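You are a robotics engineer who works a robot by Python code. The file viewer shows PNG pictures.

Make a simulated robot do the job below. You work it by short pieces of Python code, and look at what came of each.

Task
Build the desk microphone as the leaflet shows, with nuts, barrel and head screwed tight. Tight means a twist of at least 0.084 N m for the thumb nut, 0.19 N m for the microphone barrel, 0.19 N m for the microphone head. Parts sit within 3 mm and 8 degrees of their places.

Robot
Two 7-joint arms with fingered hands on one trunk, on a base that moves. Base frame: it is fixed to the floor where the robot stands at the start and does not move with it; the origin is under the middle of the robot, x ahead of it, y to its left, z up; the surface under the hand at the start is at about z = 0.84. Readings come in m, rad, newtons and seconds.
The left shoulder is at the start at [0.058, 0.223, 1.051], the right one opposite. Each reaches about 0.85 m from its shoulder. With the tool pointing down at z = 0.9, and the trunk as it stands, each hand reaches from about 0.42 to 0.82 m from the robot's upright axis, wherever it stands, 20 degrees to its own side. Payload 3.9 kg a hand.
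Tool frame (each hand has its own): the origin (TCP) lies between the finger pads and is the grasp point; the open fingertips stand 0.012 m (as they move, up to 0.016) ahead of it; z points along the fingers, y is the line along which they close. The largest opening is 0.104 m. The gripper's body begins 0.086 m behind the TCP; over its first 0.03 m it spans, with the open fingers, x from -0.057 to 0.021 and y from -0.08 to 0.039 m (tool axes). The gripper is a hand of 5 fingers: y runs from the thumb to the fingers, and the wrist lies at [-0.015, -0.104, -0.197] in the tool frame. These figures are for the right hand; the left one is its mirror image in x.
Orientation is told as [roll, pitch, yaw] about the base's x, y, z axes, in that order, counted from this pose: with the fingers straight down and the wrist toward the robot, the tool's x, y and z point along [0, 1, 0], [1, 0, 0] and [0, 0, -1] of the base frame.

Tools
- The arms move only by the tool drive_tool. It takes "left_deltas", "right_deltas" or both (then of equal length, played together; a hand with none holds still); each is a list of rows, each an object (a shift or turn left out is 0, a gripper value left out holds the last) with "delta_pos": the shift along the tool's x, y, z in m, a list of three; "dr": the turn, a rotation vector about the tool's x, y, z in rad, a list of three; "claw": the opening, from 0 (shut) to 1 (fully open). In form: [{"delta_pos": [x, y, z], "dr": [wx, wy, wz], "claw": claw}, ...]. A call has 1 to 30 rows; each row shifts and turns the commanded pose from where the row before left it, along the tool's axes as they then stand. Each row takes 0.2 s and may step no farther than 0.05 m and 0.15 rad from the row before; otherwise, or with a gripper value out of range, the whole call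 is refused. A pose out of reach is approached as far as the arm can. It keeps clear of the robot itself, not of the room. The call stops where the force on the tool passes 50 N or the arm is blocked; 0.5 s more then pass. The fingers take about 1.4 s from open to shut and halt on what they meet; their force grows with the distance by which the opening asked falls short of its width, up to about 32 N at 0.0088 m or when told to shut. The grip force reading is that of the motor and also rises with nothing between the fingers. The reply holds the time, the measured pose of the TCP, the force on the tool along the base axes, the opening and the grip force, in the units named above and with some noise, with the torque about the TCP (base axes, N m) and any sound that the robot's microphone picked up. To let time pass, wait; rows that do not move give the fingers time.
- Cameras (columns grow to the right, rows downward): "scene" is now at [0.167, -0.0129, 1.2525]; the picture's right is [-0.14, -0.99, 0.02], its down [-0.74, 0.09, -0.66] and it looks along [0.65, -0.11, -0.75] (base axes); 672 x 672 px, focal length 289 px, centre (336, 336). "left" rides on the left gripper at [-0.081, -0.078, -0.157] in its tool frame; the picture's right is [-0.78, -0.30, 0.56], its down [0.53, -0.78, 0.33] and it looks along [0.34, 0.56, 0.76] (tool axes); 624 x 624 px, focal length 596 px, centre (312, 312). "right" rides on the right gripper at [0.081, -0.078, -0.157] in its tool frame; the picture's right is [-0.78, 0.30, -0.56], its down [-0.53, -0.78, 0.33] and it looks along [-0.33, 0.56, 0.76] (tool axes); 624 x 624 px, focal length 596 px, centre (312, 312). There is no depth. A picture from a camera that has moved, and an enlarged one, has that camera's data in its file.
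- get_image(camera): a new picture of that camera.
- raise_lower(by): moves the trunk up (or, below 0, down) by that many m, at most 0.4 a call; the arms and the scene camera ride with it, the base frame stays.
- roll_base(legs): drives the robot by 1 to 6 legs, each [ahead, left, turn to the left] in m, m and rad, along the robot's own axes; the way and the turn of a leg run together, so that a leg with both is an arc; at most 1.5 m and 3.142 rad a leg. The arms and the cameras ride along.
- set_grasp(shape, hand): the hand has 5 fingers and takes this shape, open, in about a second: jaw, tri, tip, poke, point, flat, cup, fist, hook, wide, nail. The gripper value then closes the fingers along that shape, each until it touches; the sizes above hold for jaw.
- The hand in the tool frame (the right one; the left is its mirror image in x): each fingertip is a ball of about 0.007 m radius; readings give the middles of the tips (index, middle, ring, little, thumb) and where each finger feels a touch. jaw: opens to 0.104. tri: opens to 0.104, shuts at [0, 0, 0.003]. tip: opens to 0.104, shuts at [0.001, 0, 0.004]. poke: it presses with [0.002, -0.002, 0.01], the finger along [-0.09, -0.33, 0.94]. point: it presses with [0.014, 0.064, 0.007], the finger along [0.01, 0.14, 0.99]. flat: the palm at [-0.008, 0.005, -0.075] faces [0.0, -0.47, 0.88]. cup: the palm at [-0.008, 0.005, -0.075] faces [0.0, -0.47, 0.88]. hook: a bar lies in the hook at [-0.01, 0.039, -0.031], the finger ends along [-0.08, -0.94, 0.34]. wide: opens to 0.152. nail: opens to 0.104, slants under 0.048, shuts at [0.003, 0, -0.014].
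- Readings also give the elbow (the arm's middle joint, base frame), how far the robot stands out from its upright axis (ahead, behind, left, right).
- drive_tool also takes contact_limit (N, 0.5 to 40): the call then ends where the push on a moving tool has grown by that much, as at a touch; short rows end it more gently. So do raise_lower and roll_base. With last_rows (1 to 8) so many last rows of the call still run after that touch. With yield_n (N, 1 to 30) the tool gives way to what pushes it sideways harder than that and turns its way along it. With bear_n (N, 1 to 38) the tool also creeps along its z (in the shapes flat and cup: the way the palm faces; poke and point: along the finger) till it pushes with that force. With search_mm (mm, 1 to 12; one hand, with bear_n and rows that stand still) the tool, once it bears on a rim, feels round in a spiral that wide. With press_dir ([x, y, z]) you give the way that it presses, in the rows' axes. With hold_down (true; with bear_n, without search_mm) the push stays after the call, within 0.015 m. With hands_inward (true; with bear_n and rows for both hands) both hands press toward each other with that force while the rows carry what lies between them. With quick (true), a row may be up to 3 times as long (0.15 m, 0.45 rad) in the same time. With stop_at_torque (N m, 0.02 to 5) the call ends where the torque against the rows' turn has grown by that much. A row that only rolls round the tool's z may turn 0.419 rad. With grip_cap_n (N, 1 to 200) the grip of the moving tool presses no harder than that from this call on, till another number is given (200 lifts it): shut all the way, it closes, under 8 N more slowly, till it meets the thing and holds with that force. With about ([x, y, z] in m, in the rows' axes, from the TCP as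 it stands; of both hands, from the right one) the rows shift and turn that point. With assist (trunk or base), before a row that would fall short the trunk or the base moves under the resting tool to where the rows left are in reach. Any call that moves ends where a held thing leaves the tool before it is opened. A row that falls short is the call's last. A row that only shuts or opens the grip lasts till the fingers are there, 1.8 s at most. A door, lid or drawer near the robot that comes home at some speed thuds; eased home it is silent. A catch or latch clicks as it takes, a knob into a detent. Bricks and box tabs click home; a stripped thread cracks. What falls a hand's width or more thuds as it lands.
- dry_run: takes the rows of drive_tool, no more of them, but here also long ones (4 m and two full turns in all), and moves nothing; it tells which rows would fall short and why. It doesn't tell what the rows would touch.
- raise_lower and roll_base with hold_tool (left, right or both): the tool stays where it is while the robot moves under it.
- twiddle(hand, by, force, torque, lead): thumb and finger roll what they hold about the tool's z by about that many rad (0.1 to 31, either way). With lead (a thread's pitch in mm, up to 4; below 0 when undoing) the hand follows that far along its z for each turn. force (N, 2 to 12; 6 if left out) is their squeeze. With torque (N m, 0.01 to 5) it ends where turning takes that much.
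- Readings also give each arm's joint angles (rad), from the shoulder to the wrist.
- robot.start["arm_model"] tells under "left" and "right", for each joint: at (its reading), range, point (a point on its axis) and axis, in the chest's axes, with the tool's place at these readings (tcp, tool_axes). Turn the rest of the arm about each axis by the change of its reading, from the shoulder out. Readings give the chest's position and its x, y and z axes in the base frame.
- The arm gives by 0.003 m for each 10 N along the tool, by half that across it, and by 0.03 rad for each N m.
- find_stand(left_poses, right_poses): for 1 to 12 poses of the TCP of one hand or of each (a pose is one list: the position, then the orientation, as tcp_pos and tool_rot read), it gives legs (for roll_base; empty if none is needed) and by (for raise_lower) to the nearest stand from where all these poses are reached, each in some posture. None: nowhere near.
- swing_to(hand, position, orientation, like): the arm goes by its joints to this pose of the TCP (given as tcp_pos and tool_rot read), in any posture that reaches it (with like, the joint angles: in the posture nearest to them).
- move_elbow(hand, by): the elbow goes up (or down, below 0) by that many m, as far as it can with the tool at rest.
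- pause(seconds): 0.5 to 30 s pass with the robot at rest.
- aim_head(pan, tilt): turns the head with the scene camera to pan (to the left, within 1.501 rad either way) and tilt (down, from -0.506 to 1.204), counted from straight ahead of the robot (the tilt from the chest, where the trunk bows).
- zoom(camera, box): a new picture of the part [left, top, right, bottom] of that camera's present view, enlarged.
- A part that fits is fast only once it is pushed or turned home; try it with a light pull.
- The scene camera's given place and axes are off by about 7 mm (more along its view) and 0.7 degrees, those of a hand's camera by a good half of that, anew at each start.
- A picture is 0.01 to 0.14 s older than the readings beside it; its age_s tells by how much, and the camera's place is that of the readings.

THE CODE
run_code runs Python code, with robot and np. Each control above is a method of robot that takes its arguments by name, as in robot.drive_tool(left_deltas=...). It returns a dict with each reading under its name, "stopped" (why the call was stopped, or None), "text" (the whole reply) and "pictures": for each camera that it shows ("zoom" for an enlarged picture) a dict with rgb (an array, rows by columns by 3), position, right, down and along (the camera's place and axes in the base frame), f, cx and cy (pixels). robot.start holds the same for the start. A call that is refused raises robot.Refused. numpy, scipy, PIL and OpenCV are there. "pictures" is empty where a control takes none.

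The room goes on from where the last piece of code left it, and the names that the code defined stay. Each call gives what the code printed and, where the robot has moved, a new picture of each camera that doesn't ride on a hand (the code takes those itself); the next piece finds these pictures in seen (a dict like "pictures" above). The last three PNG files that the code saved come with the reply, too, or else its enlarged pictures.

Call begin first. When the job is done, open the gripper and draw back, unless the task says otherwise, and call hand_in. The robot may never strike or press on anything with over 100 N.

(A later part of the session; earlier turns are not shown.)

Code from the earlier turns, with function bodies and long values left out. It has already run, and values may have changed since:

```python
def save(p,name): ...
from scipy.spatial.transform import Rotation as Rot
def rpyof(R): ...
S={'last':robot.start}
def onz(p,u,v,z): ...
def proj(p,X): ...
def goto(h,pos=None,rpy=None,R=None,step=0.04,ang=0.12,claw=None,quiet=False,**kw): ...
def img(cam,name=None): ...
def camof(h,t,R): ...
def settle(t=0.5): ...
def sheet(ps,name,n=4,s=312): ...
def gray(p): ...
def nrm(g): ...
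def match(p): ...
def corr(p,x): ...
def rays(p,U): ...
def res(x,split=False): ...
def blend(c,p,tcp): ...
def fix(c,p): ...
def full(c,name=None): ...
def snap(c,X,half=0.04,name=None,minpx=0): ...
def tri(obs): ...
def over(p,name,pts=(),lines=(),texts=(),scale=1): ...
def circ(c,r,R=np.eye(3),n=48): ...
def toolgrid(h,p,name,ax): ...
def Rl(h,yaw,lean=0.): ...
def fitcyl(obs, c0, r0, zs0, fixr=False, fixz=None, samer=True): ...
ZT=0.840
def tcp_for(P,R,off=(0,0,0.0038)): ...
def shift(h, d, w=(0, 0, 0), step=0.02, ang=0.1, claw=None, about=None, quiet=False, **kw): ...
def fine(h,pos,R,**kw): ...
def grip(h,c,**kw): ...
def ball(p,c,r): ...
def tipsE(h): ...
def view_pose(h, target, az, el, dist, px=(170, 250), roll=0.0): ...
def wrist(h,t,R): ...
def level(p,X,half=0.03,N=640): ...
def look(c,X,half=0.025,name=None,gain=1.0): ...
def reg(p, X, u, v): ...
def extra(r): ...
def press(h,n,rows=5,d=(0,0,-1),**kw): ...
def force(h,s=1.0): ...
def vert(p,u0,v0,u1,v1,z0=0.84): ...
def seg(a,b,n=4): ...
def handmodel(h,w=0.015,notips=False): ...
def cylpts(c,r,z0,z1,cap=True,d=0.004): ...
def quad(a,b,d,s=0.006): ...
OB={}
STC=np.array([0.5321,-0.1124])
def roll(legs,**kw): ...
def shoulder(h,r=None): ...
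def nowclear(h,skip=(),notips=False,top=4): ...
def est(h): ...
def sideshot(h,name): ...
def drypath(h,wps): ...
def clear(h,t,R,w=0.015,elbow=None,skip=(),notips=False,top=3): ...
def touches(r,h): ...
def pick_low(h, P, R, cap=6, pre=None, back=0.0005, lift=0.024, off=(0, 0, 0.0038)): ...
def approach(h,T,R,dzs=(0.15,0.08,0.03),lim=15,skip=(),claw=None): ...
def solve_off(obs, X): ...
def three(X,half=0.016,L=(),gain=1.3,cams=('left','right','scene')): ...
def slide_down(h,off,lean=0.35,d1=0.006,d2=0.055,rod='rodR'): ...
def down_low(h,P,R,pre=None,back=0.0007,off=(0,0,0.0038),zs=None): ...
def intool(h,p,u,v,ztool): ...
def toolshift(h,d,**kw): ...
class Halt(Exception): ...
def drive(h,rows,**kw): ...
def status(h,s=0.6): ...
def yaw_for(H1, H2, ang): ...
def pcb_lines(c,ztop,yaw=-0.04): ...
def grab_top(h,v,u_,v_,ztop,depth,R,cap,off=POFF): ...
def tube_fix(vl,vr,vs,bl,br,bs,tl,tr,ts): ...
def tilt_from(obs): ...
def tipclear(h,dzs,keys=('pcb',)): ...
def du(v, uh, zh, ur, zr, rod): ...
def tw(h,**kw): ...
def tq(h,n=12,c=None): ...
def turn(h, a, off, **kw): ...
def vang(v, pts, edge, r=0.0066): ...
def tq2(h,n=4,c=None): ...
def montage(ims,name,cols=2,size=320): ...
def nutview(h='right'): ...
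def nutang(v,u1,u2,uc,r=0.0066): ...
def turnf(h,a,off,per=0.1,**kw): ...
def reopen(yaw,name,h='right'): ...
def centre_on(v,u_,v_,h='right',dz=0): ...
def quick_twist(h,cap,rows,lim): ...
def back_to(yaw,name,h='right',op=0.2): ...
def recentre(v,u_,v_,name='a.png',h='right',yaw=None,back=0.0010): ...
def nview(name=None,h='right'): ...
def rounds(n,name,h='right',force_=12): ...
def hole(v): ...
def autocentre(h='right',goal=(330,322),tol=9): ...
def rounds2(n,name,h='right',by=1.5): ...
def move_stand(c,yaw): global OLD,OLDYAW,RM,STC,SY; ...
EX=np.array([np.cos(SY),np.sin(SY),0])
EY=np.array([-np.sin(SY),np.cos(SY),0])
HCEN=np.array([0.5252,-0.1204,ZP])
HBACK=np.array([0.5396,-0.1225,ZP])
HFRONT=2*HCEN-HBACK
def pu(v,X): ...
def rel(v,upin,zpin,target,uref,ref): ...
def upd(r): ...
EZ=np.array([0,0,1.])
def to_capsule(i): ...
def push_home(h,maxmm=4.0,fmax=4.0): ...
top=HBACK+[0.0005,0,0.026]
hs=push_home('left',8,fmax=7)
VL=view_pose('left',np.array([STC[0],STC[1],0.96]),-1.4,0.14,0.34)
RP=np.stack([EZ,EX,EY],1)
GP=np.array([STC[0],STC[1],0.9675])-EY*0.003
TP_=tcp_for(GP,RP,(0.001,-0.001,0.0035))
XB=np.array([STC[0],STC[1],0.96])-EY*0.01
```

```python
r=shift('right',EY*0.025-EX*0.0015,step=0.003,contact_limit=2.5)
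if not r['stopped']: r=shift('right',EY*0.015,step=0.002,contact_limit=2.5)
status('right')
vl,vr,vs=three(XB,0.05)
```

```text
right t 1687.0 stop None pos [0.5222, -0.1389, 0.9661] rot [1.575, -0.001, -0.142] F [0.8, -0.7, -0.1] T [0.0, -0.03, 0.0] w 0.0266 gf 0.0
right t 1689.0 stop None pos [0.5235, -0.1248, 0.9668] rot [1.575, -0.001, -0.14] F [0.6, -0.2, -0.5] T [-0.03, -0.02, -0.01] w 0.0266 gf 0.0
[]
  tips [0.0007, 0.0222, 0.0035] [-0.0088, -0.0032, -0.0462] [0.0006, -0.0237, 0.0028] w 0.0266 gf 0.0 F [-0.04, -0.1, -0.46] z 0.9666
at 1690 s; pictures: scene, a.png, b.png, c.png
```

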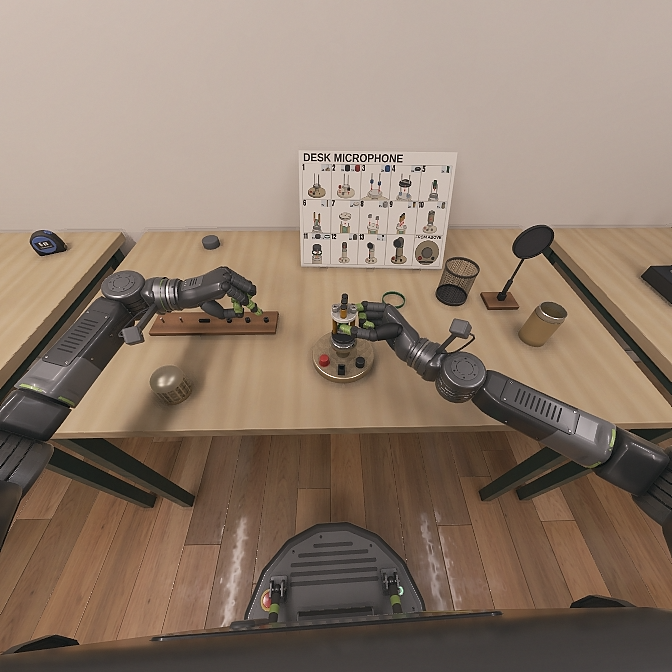

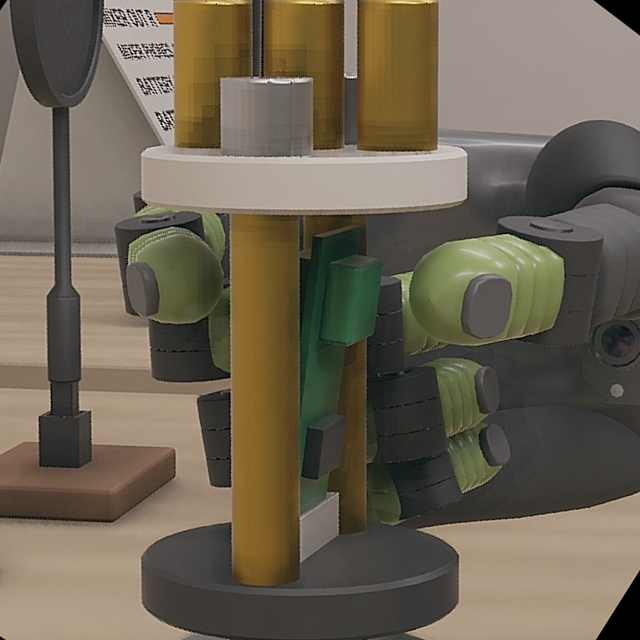

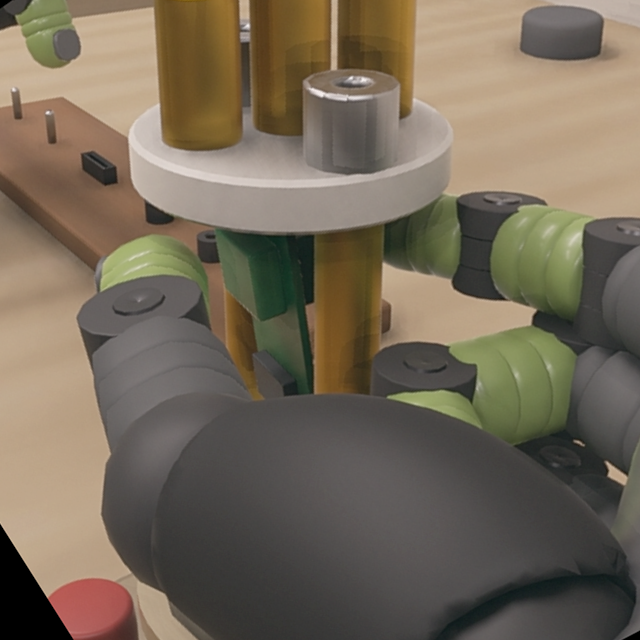

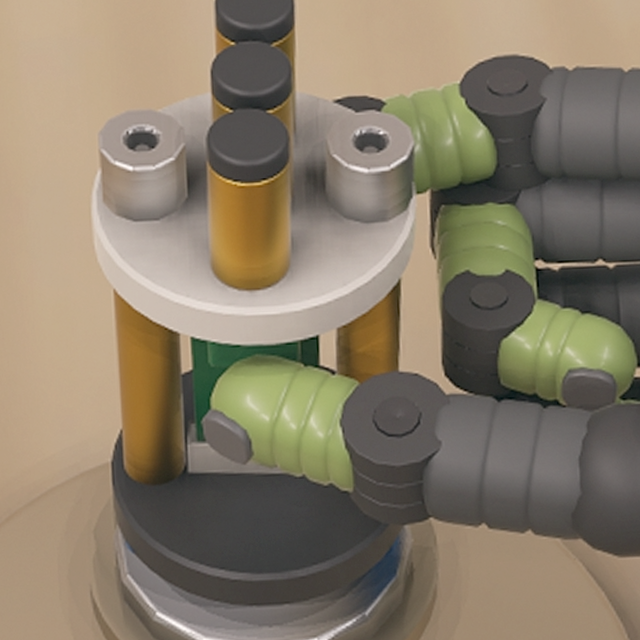

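```python
shift('right',EX*0.0027-EY*0.001,quiet=True)
grip('right',0.0,grip_cap_n=7);status('right',1.0)
vl,vr,vs=three(XB,0.05)
```

```text
right t 1692.3 stop None pos [0.5262, -0.1275, 0.9659] rot [1.574, -0.001, -0.14] F [-0.4, 1.1, 0.2] T [-0.02, 0.03, 0.02] w 0.0081 gf 7.6
['right_fingertips: [[0.0016, 0.0115, 0.0038], [-0.0087, -0.0029, -0.0527], [-0.0245, -0.0068, -0.06], [-0.0358, -0.0072, -0.0664], [0.0003, -0.0103, 0.0027]]', 'right_touch: [[0.0011, 0.0068, 0.004], -, -, -, [-0.0005, -0.0046, 0.0029]]']
['right_touch: [[0.0009, 0.0071, 0.0039], -, -, -, [0.0004, -0.0047, 0.0029]]']
  tips [0.0016, 0.0115, 0.0038] [-0.0094, -0.0017, -0.0594] [0.0001, -0.0105, 0.0028] w 0.0068 gf 6.7 F [-0.33, -0.12, 0.04] z 0.9659
at 1694 s; pictures: scene, a.png, b.png, c.png
```

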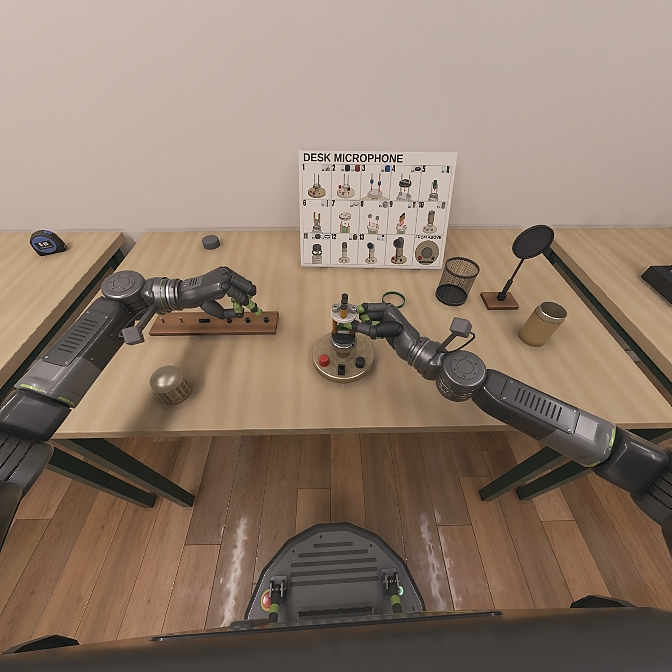

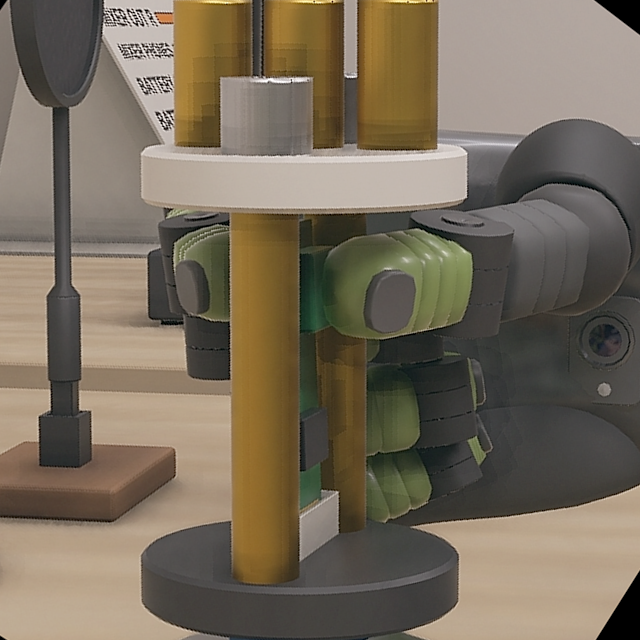

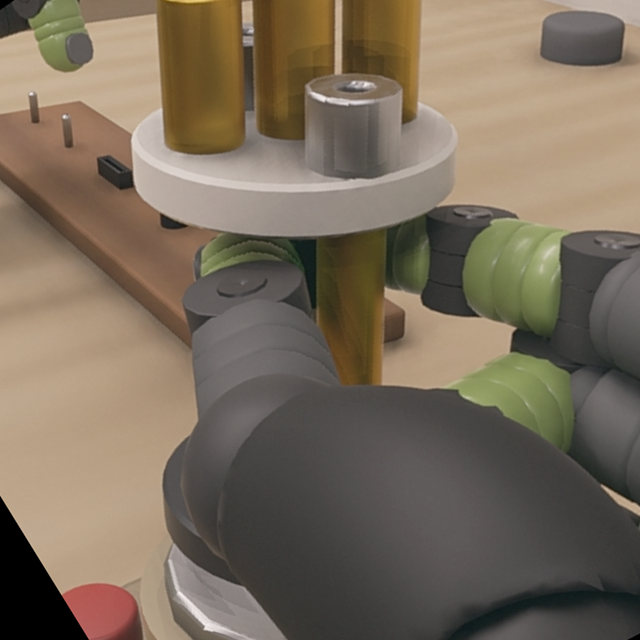

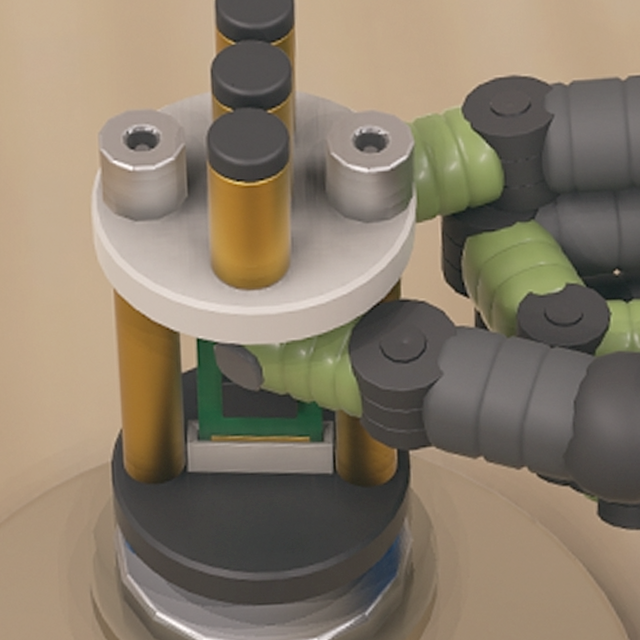

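```python
shift('right',-EX*0.001+EY*0.0004,quiet=True)
grip('right',0.0,grip_cap_n=12);settle()
vl=look('left',XB,0.05,'a.png',gain=1.3)
hs=push_home('right',7,fmax=9);print(hs);status('right')
vl=look('left',XB,0.05,'b.png',gain=1.3);vs=look('scene',XB,0.05,'c.png',gain=1.3)
```

```text
right t 1694.8 stop None pos [0.5259, -0.1248, 0.966] rot [1.575, -0.001, -0.14] F [0.0, 0.3, -0.8] T [-0.05, 0.03, 0.0] w 0.0055 gf 12.4
['right_fingertips: [[0.0016, 0.0115, 0.0038], [-0.0094, -0.0017, -0.0594], [-0.0254, -0.0048, -0.0661], [-0.0367, -0.0048, -0.0706], [0.0016, -0.0093, 0.0031]]', 'right_touch: [[0.0002, 0.008, 0.0042], -, -, -, [0.0001, -0.0039, 0.0036]]']
F [0.0, 0.01, 0.2] pos [0.5258, -0.1248, 0.9659]
F [0.62, -0.43, 1.84] pos [0.5261, -0.1256, 0.965]
F [0.44, 0.31, 3.14] pos [0.5261, -0.1254, 0.9647]
F [0.12, 0.31, 3.19] pos [0.526, -0.1254, 0.9647]
F [0.3, -0.3, 5.38] pos [0.5258, -0.1268, 0.9643]
F [0.22, -0.52, 5.47] pos [0.5258, -0.1268, 0.9643]
F [0.33, -0.14, 5.71] pos [0.5257, -0.1268, 0.9642]
F [0.18, -0.51, 7.17] pos [0.5257, -0.1269, 0.9639]
F [0.41, -0.49, 7.03] pos [0.5255, -0.1268, 0.9637]
F [-0.19, -0.24, 8.24] pos [0.5268, -0.126, 0.9632]
F [-0.05, -0.09, 8.24] pos [0.5268, -0.126, 0.9632]
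F [0.03, -0.49, 8.04] pos [0.5268, -0.126, 0.9632]
[]
['right_touch: [[0.002, 0.0065, 0.0036], -, -, -, [0.0003, -0.005, 0.0027]]']
  tips [0.0026, 0.0112, 0.0041] [-0.0094, -0.0017, -0.0594] [0.0028, -0.0103, 0.0028] w 0.0056 gf 12.0 F [0.31, -0.4, 8.32] z 0.9632
at 1706 s; pictures: scene, a.png, b.png, c.png
```

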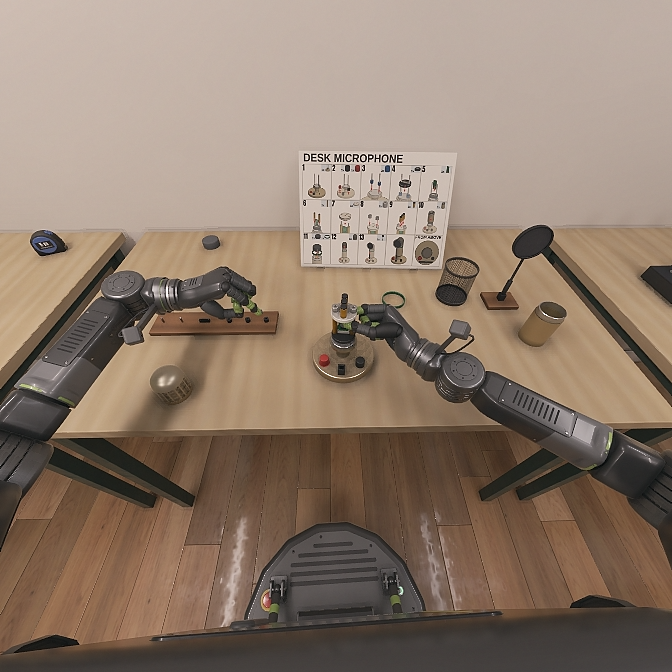

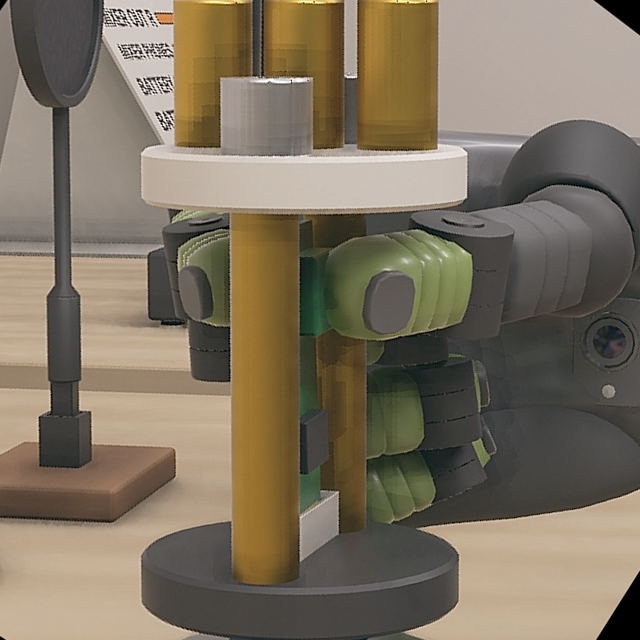

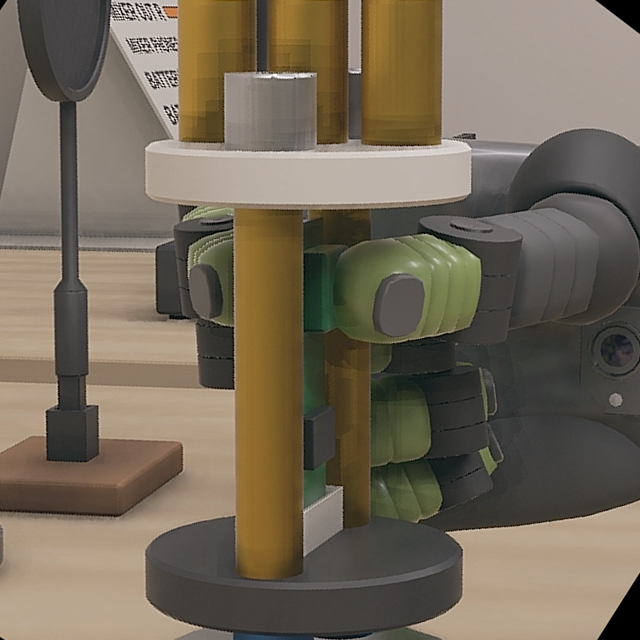

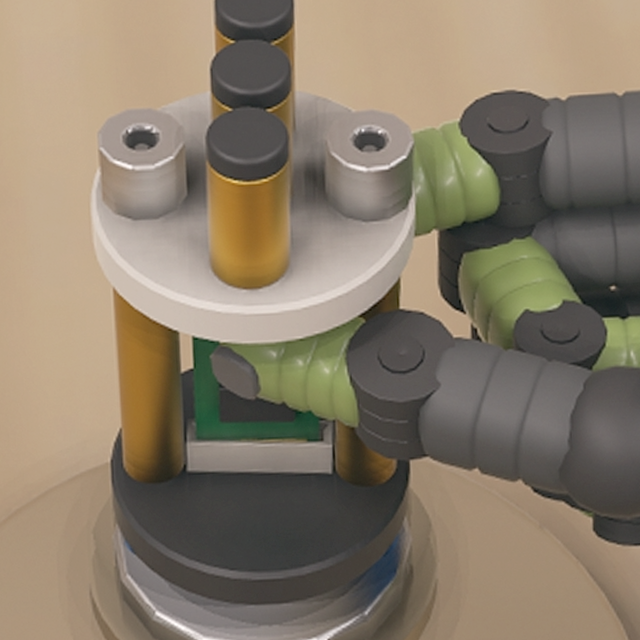

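```python
grip('right',0.0,grip_cap_n=18)
hs=push_home('right',6,fmax=13.5);print(hs);status('right')
vl=look('left',XB,0.05,'a.png',gain=1.3)
```

```text
right t 1706.9 stop None pos [0.5272, -0.1259, 0.9636] rot [1.579, -0.008, -0.142] F [1.4, 0.1, 10.8] T [0.03, -0.04, -0.02] w 0.0056 gf 17.9
['right_fingertips: [[0.0011, 0.0109, 0.0036], [-0.0094, -0.0017, -0.0594], [-0.0254, -0.0048, -0.0661], [-0.0367, -0.0048, -0.0706], [0.0008, -0.0102, 0.0031]]', 'right_touch: [[0.0018, 0.0069, 0.004], -, -, -, [0.0007, -0.0051, 0.0025]]']
F [-0.52, 0.08, 8.95] pos [0.5266, -0.1259, 0.9629]
F [0.15, -0.75, 11.03] pos [0.527, -0.1264, 0.963]
F [-0.13, -0.63, 10.61] pos [0.5269, -0.1264, 0.963]
F [-0.03, -0.48, 12.39] pos [0.5266, -0.1264, 0.9627]
F [0.25, 0.45, 12.62] pos [0.5266, -0.1263, 0.9625]
F [0.2, -0.79, 14.67] pos [0.5251, -0.1268, 0.9614]
[]
['right_touch: [[0.0017, 0.0069, 0.004], -, -, -, [0.0021, -0.005, 0.0034]]']
  tips [0.0021, 0.0116, 0.0044] [-0.0094, -0.0017, -0.0594] [0.0021, -0.0104, 0.0028] w 0.0056 gf 18.4 F [0.15, -1.17, 14.28] z 0.9614
at 1713 s; pictures: scene, a.png
```

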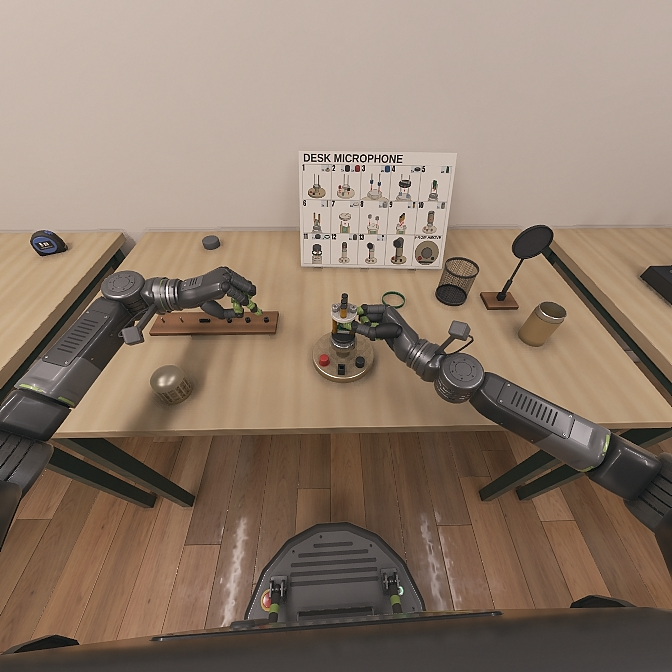

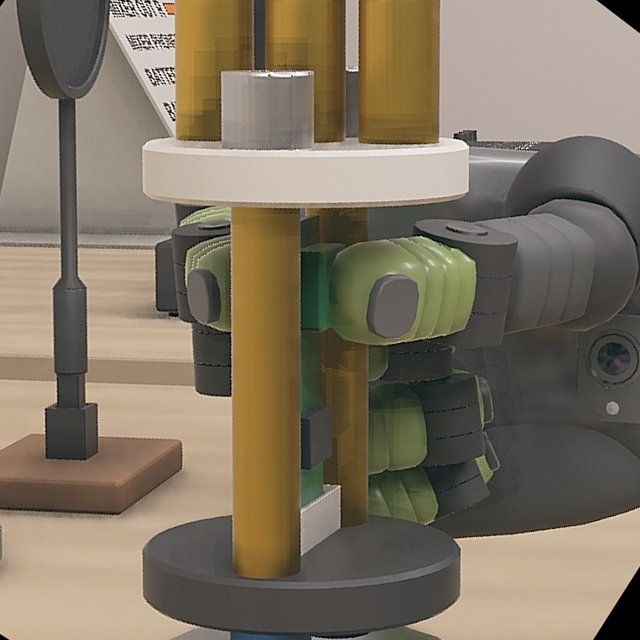

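```python
for i in range(12):
    shift('right',[0,0,0.0015 if i<6 else 0.0008],quiet=True);F=force('right',0.5)
    if F[2]<2.0: break
grip('right',0.0,grip_cap_n=3);force('right',0.6)
XB2=np.array([STC[0],STC[1],0.953])
vl=look('left',XB2,0.028,'a.png',gain=1.5)
```

```text
F [-0.15, -0.85, 11.61] pos [0.5253, -0.1268, 0.9617]
F [-0.1, -0.23, 9.66] pos [0.5254, -0.1254, 0.9624]
F [0.14, -0.16, 8.1] pos [0.5251, -0.1254, 0.9628]
F [-0.33, -0.28, 6.33] pos [0.5262, -0.1257, 0.9632]
F [-0.14, -0.26, 4.94] pos [0.5251, -0.1253, 0.9636]
F [-0.86, -0.05, 2.25] pos [0.5254, -0.1266, 0.9641]
F [-0.67, -0.04, 1.57] pos [0.5255, -0.1266, 0.9642]
right t 1719.8 stop None pos [0.5261, -0.1252, 0.9658] rot [1.574, -0.001, -0.143] F [0.3, 0.8, 1.1] T [0.01, -0.02, -0.01] w 0.0067 gf 4.3
['right_fingertips: [[0.0013, 0.0112, 0.0043], [-0.0094, -0.0017, -0.0594], [-0.0251, -0.0037, -0.0656], [-0.0367, -0.0048, -0.0706], [0.0001, -0.0112, 0.0028]]', 'right_touch: [[0.0007, 0.0059, 0.0036], -, -, -, [-0.0008, -0.0062, 0.0037]]']
F [-0.17, 0.13, 0.79] pos [0.526, -0.1252, 0.9658]
at 1720 s; pictures: scene, a.png
```

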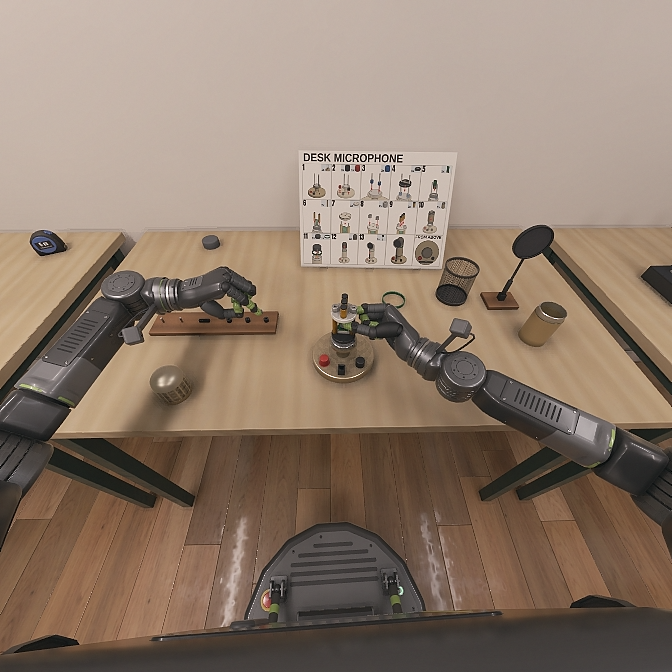

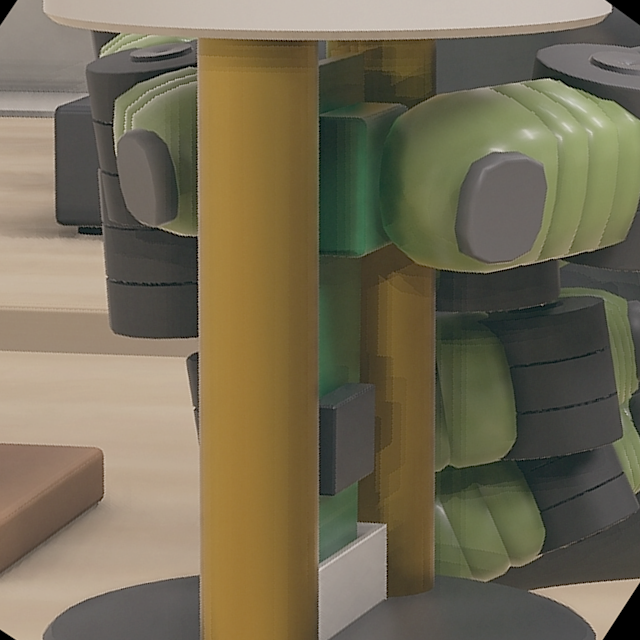

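```python
shift('right',EX*0.0006,quiet=True);settle()
vl=look('left',XB2,0.028,'a.png',gain=1.5)
r=drive('right',[{'claw':c_} for c_ in [0.04,0.075,0.11,0.145,0.18,0.22,0.26]]);status('right',1.5)
vl=look('left',XB2,0.028,'b.png',gain=1.5)
```

```text
[]
  tips [-0.0003, 0.0214, 0.0038] [-0.0074, -0.0034, -0.0472] [0.0001, -0.0207, 0.0023] w 0.0284 gf 0.0 F [0.08, 0.05, 0.13] z 0.9648
at 1725 s; pictures: scene, a.png, b.png
```

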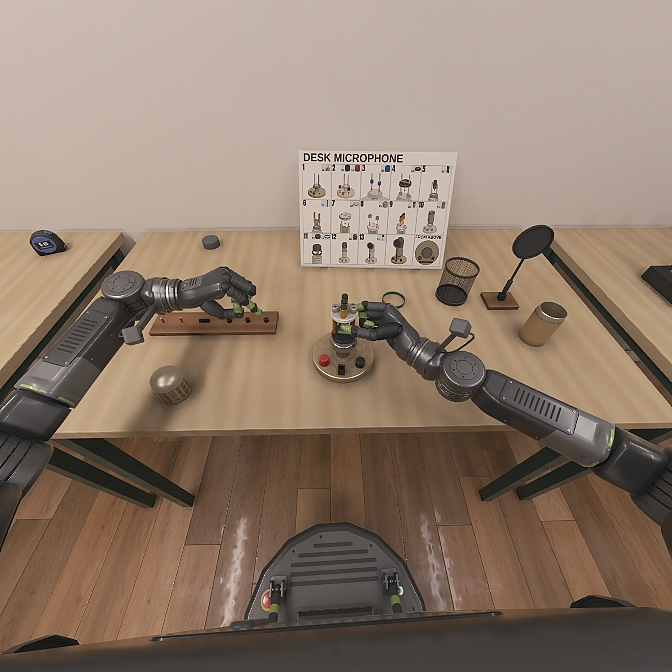

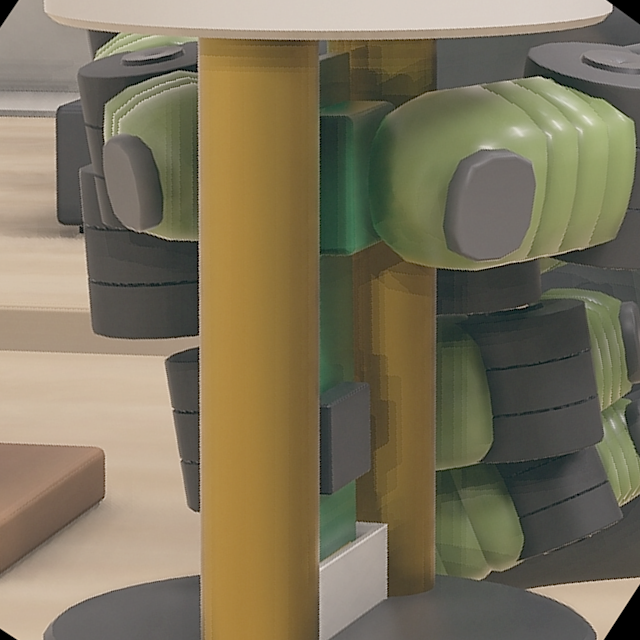

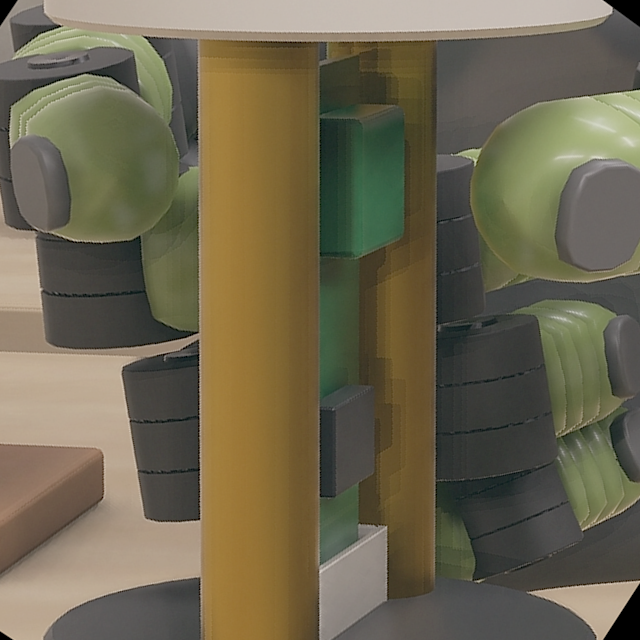

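```python
shift('right',-EY*0.02,step=0.004,quiet=True);shift('right',-EY*0.05,step=0.012,quiet=True)
shift('right',-EY*0.04+[0,0,0.06],step=0.03,quiet=True)
vl=look('left',XB2,0.028,'c.png',gain=1.5)
r=upd(robot.set_grasp(shape='jaw',hand='right'))
BA=np.array([0.563,-0.579,0.929])
RB=Rl('right',0.2)
drypath('right',[([0.50,-0.36,1.07],RB),(BA+[0,0,0.10],RB),(BA-[0,0,0.02],RB)])
print(clear('right',BA-[0,0,0.02],RB,w=0.09,top=5))
goto('right',[0.50,-0.36,1.07],R=RB,quiet=True);nowclear('right')
goto('right',BA+[-0.01,0,0.10],R=RB,claw=0.85);nowclear('right');print(S['last']['right_joint angles'])
settle()
vr=look('right',BA-[0,0,0.04],0.07,gain=1.2);over(vr,'a.png',lines=[circ(BA,0.027),circ([BA[0],BA[1],ZT],0.029)])
vs=look('scene',BA-[0,0,0.04],0.07,gain=1.2);over(vs,'b.png',lines=[circ(BA,0.027),circ([BA[0],BA[1],ZT],0.029)])
```

```text
every row is in reach
[(-2, 'barrel'), (54, 'pop'), (57, 'popblock'), (119, 'cup'), (252, 'leaflet')]
right clear [(184, 'pop'), (187, 'cup'), (212, 'caps'), (213, 'plate')] upper arm (332, 'barrel') elbow [ 0.1998 -0.5986  1.1617]
right t 1735.5 stop None pos [0.5549, -0.58, 1.0301] rot [-0.005, -0.005, 0.203] F [-0.5, 1.1, -0.8] T [-0.03, 0.01, 0.05] w 0.087 gf 0.0
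right clear [(62, 'pop'), (89, 'barrel'), (158, 'cup'), (172, 'popblock')] upper arm (366, 'barrel') elbow [ 0.1578 -0.6186  1.1565]
[1.449, 1.325, -1.141, 1.422, 1.569, -1.178, -0.136]
at 1736 s; pictures: scene, c.png, a.png, b.png
```

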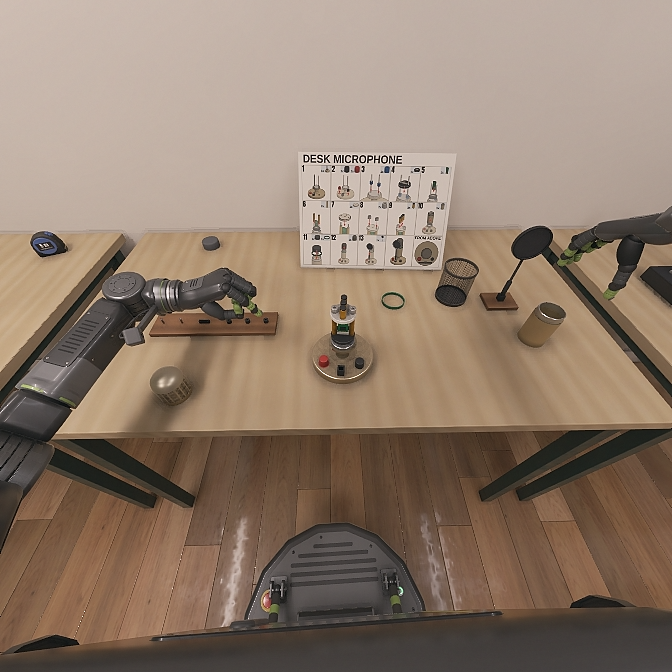

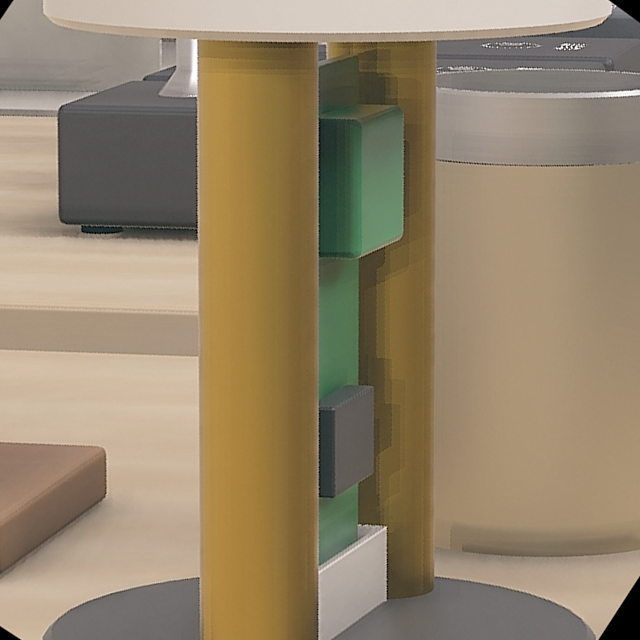

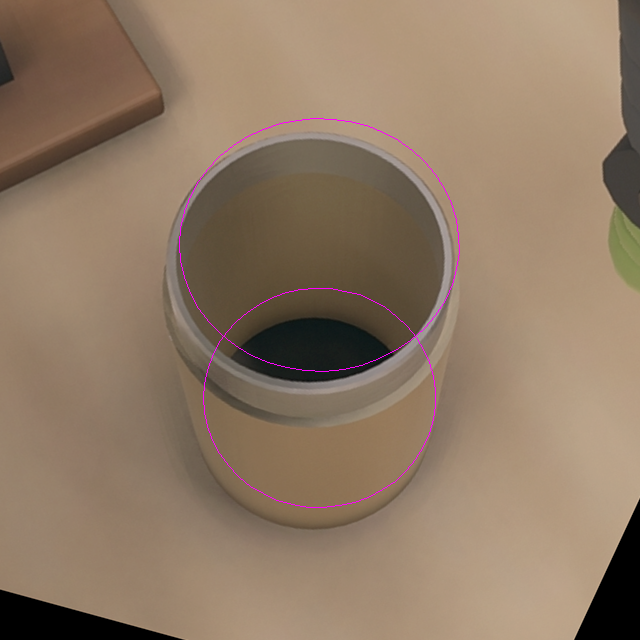

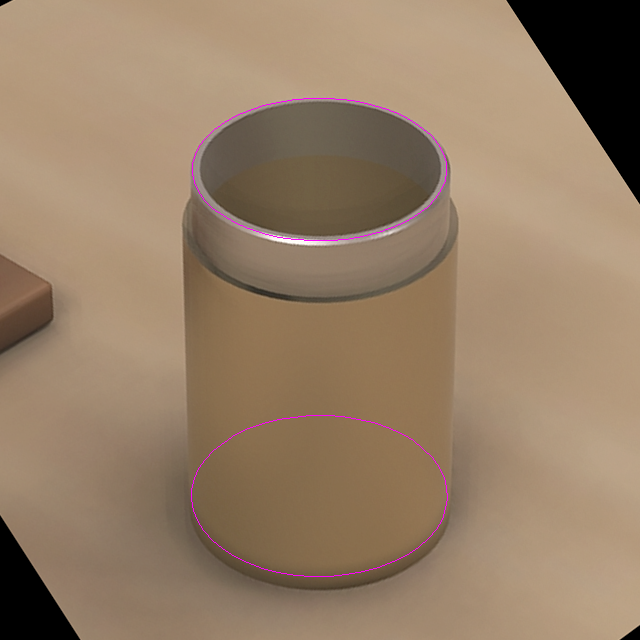

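```python
c,e=tri([(vr,311,260),(vs,321,170.5)]);print(c,e)
def ptz(v,pts,z): return np.array([onz(v,*p,z) for p in pts])
for z in [0.926,0.929]:
    P=ptz(vr,[(169,262),(453,262),(311,132),(311,392)],z);print(z,P.mean(0),np.linalg.norm(P[0]-P[1]),np.linalg.norm(P[2]-P[3]))
    P=ptz(vr,[(179,260),(443,260),(311,139),(311,381)],z);print('  inner',np.linalg.norm(P[0]-P[1]),np.linalg.norm(P[2]-P[3]))
for box,n in zip([[412,197,454,239],[298,228,338,268],[326,228,366,268]],'abc'):
    z=robot.zoom(camera='scene',box=box)['pictures']['zoom'];save(z,n+'.png')
```

```text
[ 0.559  -0.5746  0.9325] [0.07 0.07]
0.926 [ 0.5617 -0.5761  0.926 ] 0.05518464122014816 0.05570519819853596
  inner 0.051328325376263924 0.05189929473451225
0.929 [ 0.5605 -0.5754  0.929 ] 0.05453674020162382 0.05505118552667763
  inner 0.05072569983489711 0.05128996566802358
at 1736 s; pictures: a.png, b.png, c.png
```

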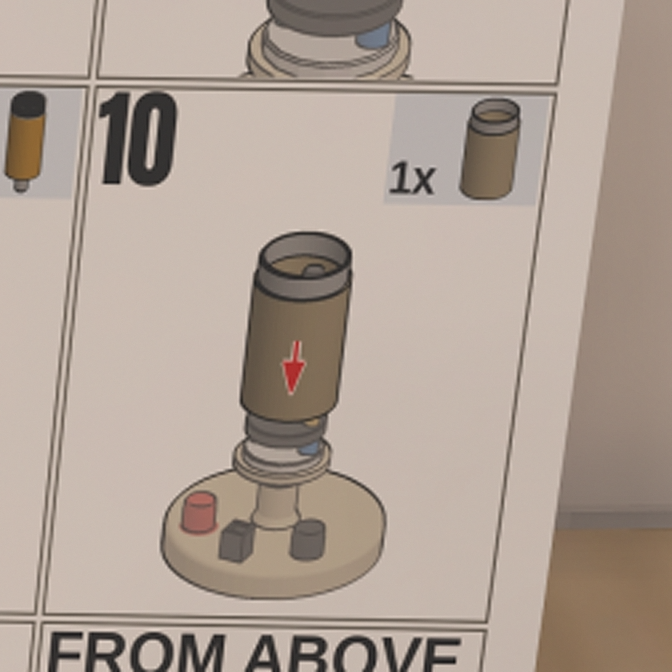

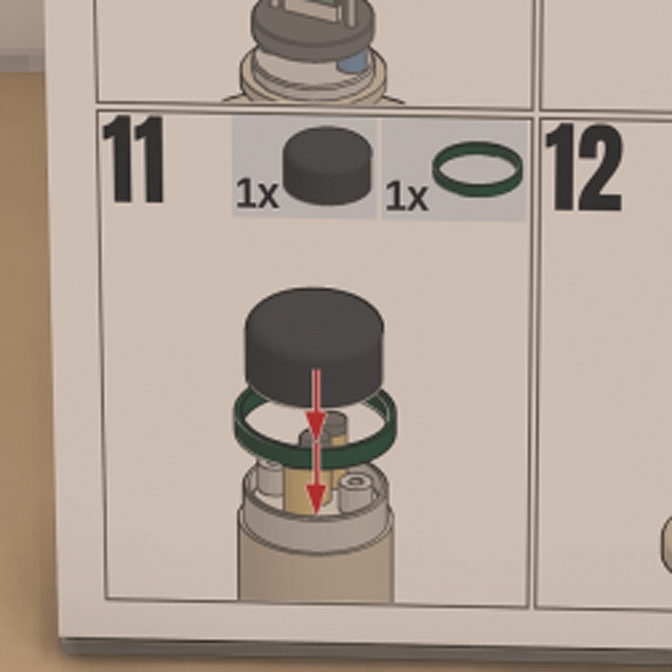

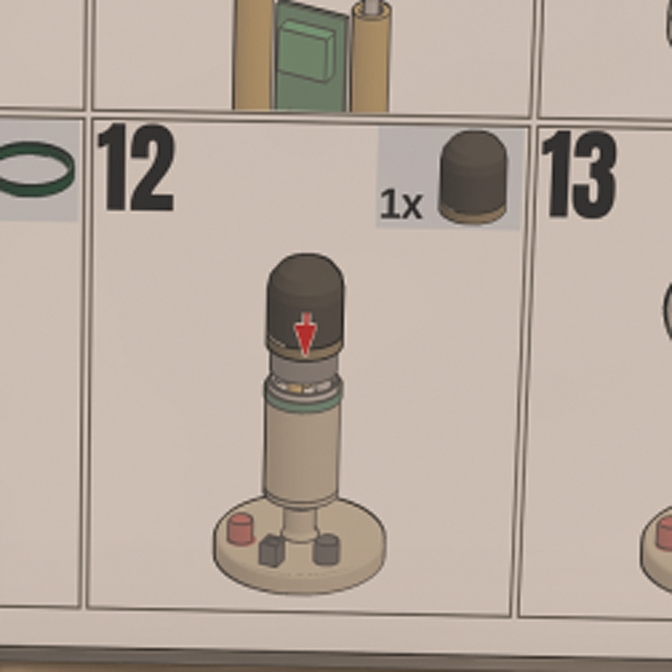

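```python
BA=np.array([0.5602,-0.5752,0.930]);BOFF=np.array([-0.005,0,0.0035])
t,Ra=est('right');T=tcp_for(BA-[0,0,0.021],RB,BOFF)
shift('right',T+[0,0,0.045]-t,Rot.from_matrix(RB@Ra.T).as_rotvec(),step=0.015,quiet=True,claw=0.8)
r=shift('right',[0,0,-0.045],step=0.005,contact_limit=3);status('right');nowclear('right',skip=('barrel',))
t,Ra=est('right');c=t+Ra@BOFF+[0,0,0.021]
vr=look('right',c,0.06,gain=1.2);over(vr,'a.png',lines=[circ(c,0.0275)])
vs=look('scene',c,0.06,gain=1.2);over(vs,'b.png',lines=[circ(c,0.0275)])
```

```text
right t 1740.5 stop None pos [0.5605, -0.5685, 0.9132] rot [-0.004, -0.002, 0.201] F [0.7, 0.4, 0.0] T [0.0, -0.03, -0.01] w 0.0844 gf 0.1
[]
  tips [0.0065, 0.0488, 0.0037] [-0.0112, 0.0495, 0.0041] [0.0001, -0.0486, 0.0025] w 0.0844 gf 0.2 F [0.14, 0.14, -0.09] z 0.9138
right clear [(57, 'pop'), (64, 'popblock'), (115, 'cup'), (253, 'leaflet')] upper arm (429, 'caps') elbow [ 0.1535 -0.6155  1.1306]
at 1741 s; pictures: scene, a.png, b.png
```

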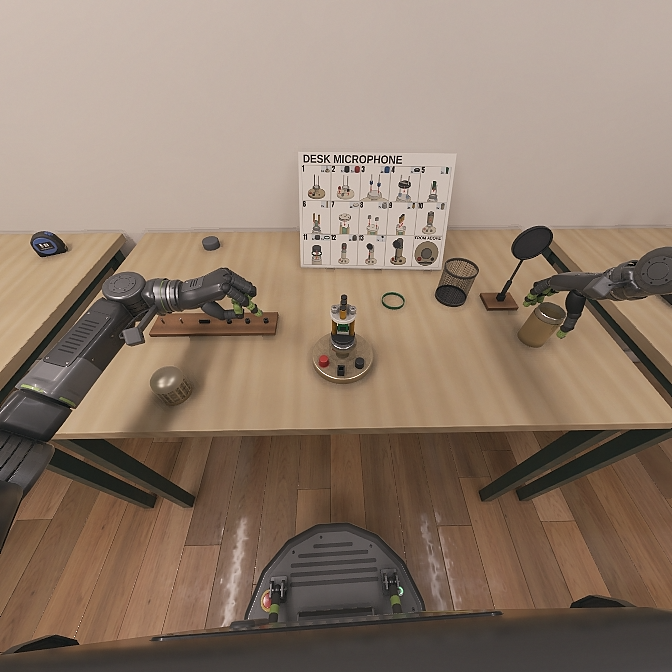

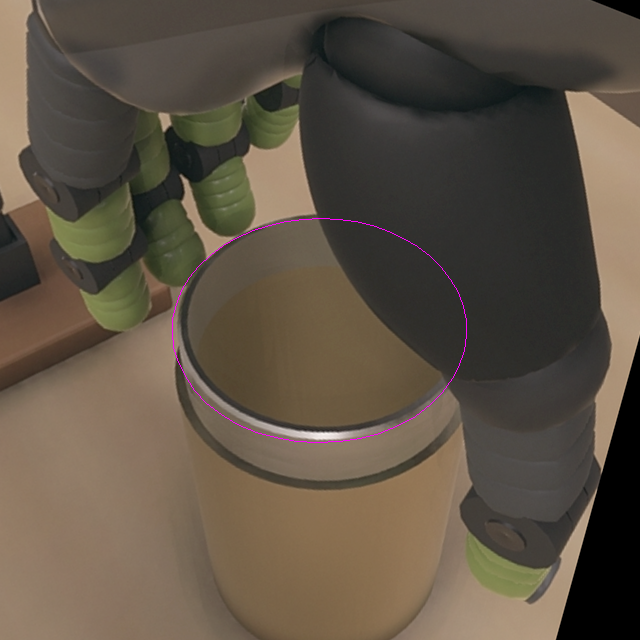

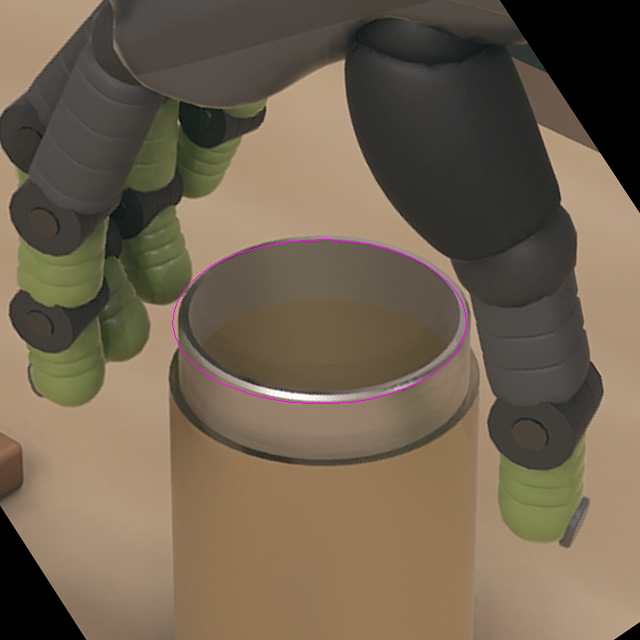

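```python
drive('right',[{'claw':0.66}]);grip('right',0.0,grip_cap_n=7);status('right')
grip('right',0.0,grip_cap_n=12);status('right')
r=shift('right',[0,0,0.03],step=0.005);status('right',1.5);print(S['last']['right_fingertips'])
t,Ra=est('right');c=t+Ra@BOFF+[0,0,0.021]
L=[circ(c,0.0275),circ(c-[0,0,0.09],0.0297)]
vr=look('right',c-[0,0,0.035],0.07,gain=1.2);over(vr,'a.png',lines=L)
vs=look('scene',c-[0,0,0.035],0.07,gain=1.2);over(vs,'b.png',lines=L)
```

```text
right t 1744.0 stop None pos [0.5604, -0.5697, 0.9135] rot [-0.004, -0.002, 0.201] F [0.9, -0.4, 0.0] T [0.01, 0.02, -0.01] w 0.0518 gf 6.9
['right_fingertips: [[0.0059, 0.0308, 0.0047], [-0.0117, 0.0332, 0.0038], [-0.0288, 0.0264, 0.0002], [-0.0432, 0.0432, -0.0127], [0.001, -0.0355, 0.0031]]', 'right_touch: [[0.0035, 0.0263, 0.0042], [-0.0111, 0.028, 0.0041], [-0.0238, 0.0231, 0.0007], -, [0.0005, -0.0289, 0.0041]]']
['right_touch: [[0.004, 0.0255, 0.0042], [-0.011, 0.0281, 0.0035], [-0.0237, 0.0219, 0.0], -, [0.0003, -0.0296, 0.0031]]']
  tips [0.0059, 0.0308, 0.0047] [-0.0117, 0.0332, 0.0038] [0.001, -0.0355, 0.0031] w 0.0517 gf 7.5 F [-0.16, -0.21, -0.2] z 0.9136
right t 1745.2 stop None pos [0.5603, -0.5696, 0.9137] rot [-0.004, -0.002, 0.201] F [0.1, 0.5, -0.7] T [-0.01, 0.01, 0.01] w 0.0509 gf 11.8
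['right_fingertips: [[0.0061, 0.03, 0.0041], [-0.0117, 0.0332, 0.0038], [-0.0282, 0.0266, 0.0006], [-0.0431, 0.042, -0.0115], [0.0004, -0.0354, 0.0029]]', 'right_touch: [[0.0044, 0.0256, 0.0038], [-0.0109, 0.0285, 0.0048], [-0.0237, 0.0225, 0.0003], -, [-0.0002, -0.0298, 0.0025]]']
['right_touch: [[0.0042, 0.0271, 0.004], [-0.0113, 0.0285, 0.0038], [-0.0237, 0.0211, -0.0007], -, [0.0002, -0.0298, 0.0025]]']
  tips [0.0061, 0.03, 0.0041] [-0.0117, 0.0332, 0.0038] [0.0004, -0.0354, 0.0029] w 0.05 gf 11.6 F [0.0, -0.03, 0.18] z 0.9135
right t 1747.4 stop None pos [0.5599, -0.5693, 0.9435] rot [-0.004, -0.004, 0.201] F [0.1, 0.3, -1.4] T [0.01, -0.01, 0.02] w 0.0499 gf 11.9
['right_touch: [[0.0043, 0.026, 0.004], [-0.0111, 0.0278, 0.0034], [-0.024, 0.0224, 0.0], -, [-0.0009, -0.0298, 0.0025]]']
  tips [0.0061, 0.03, 0.0041] [-0.0117, 0.0332, 0.0038] [0.0004, -0.0354, 0.0029] w 0.0499 gf 11.7 F [0.1, -0.13, -1.74] z 0.9432
[[0.0061, 0.03, 0.0041], [-0.0117, 0.0332, 0.0038], [-0.0282, 0.0266, 0.0006], [-0.043, 0.0407, -0.0121], [0.0004, -0.0354, 0.0029]]
at 1749 s; pictures: scene, a.png, b.png
```

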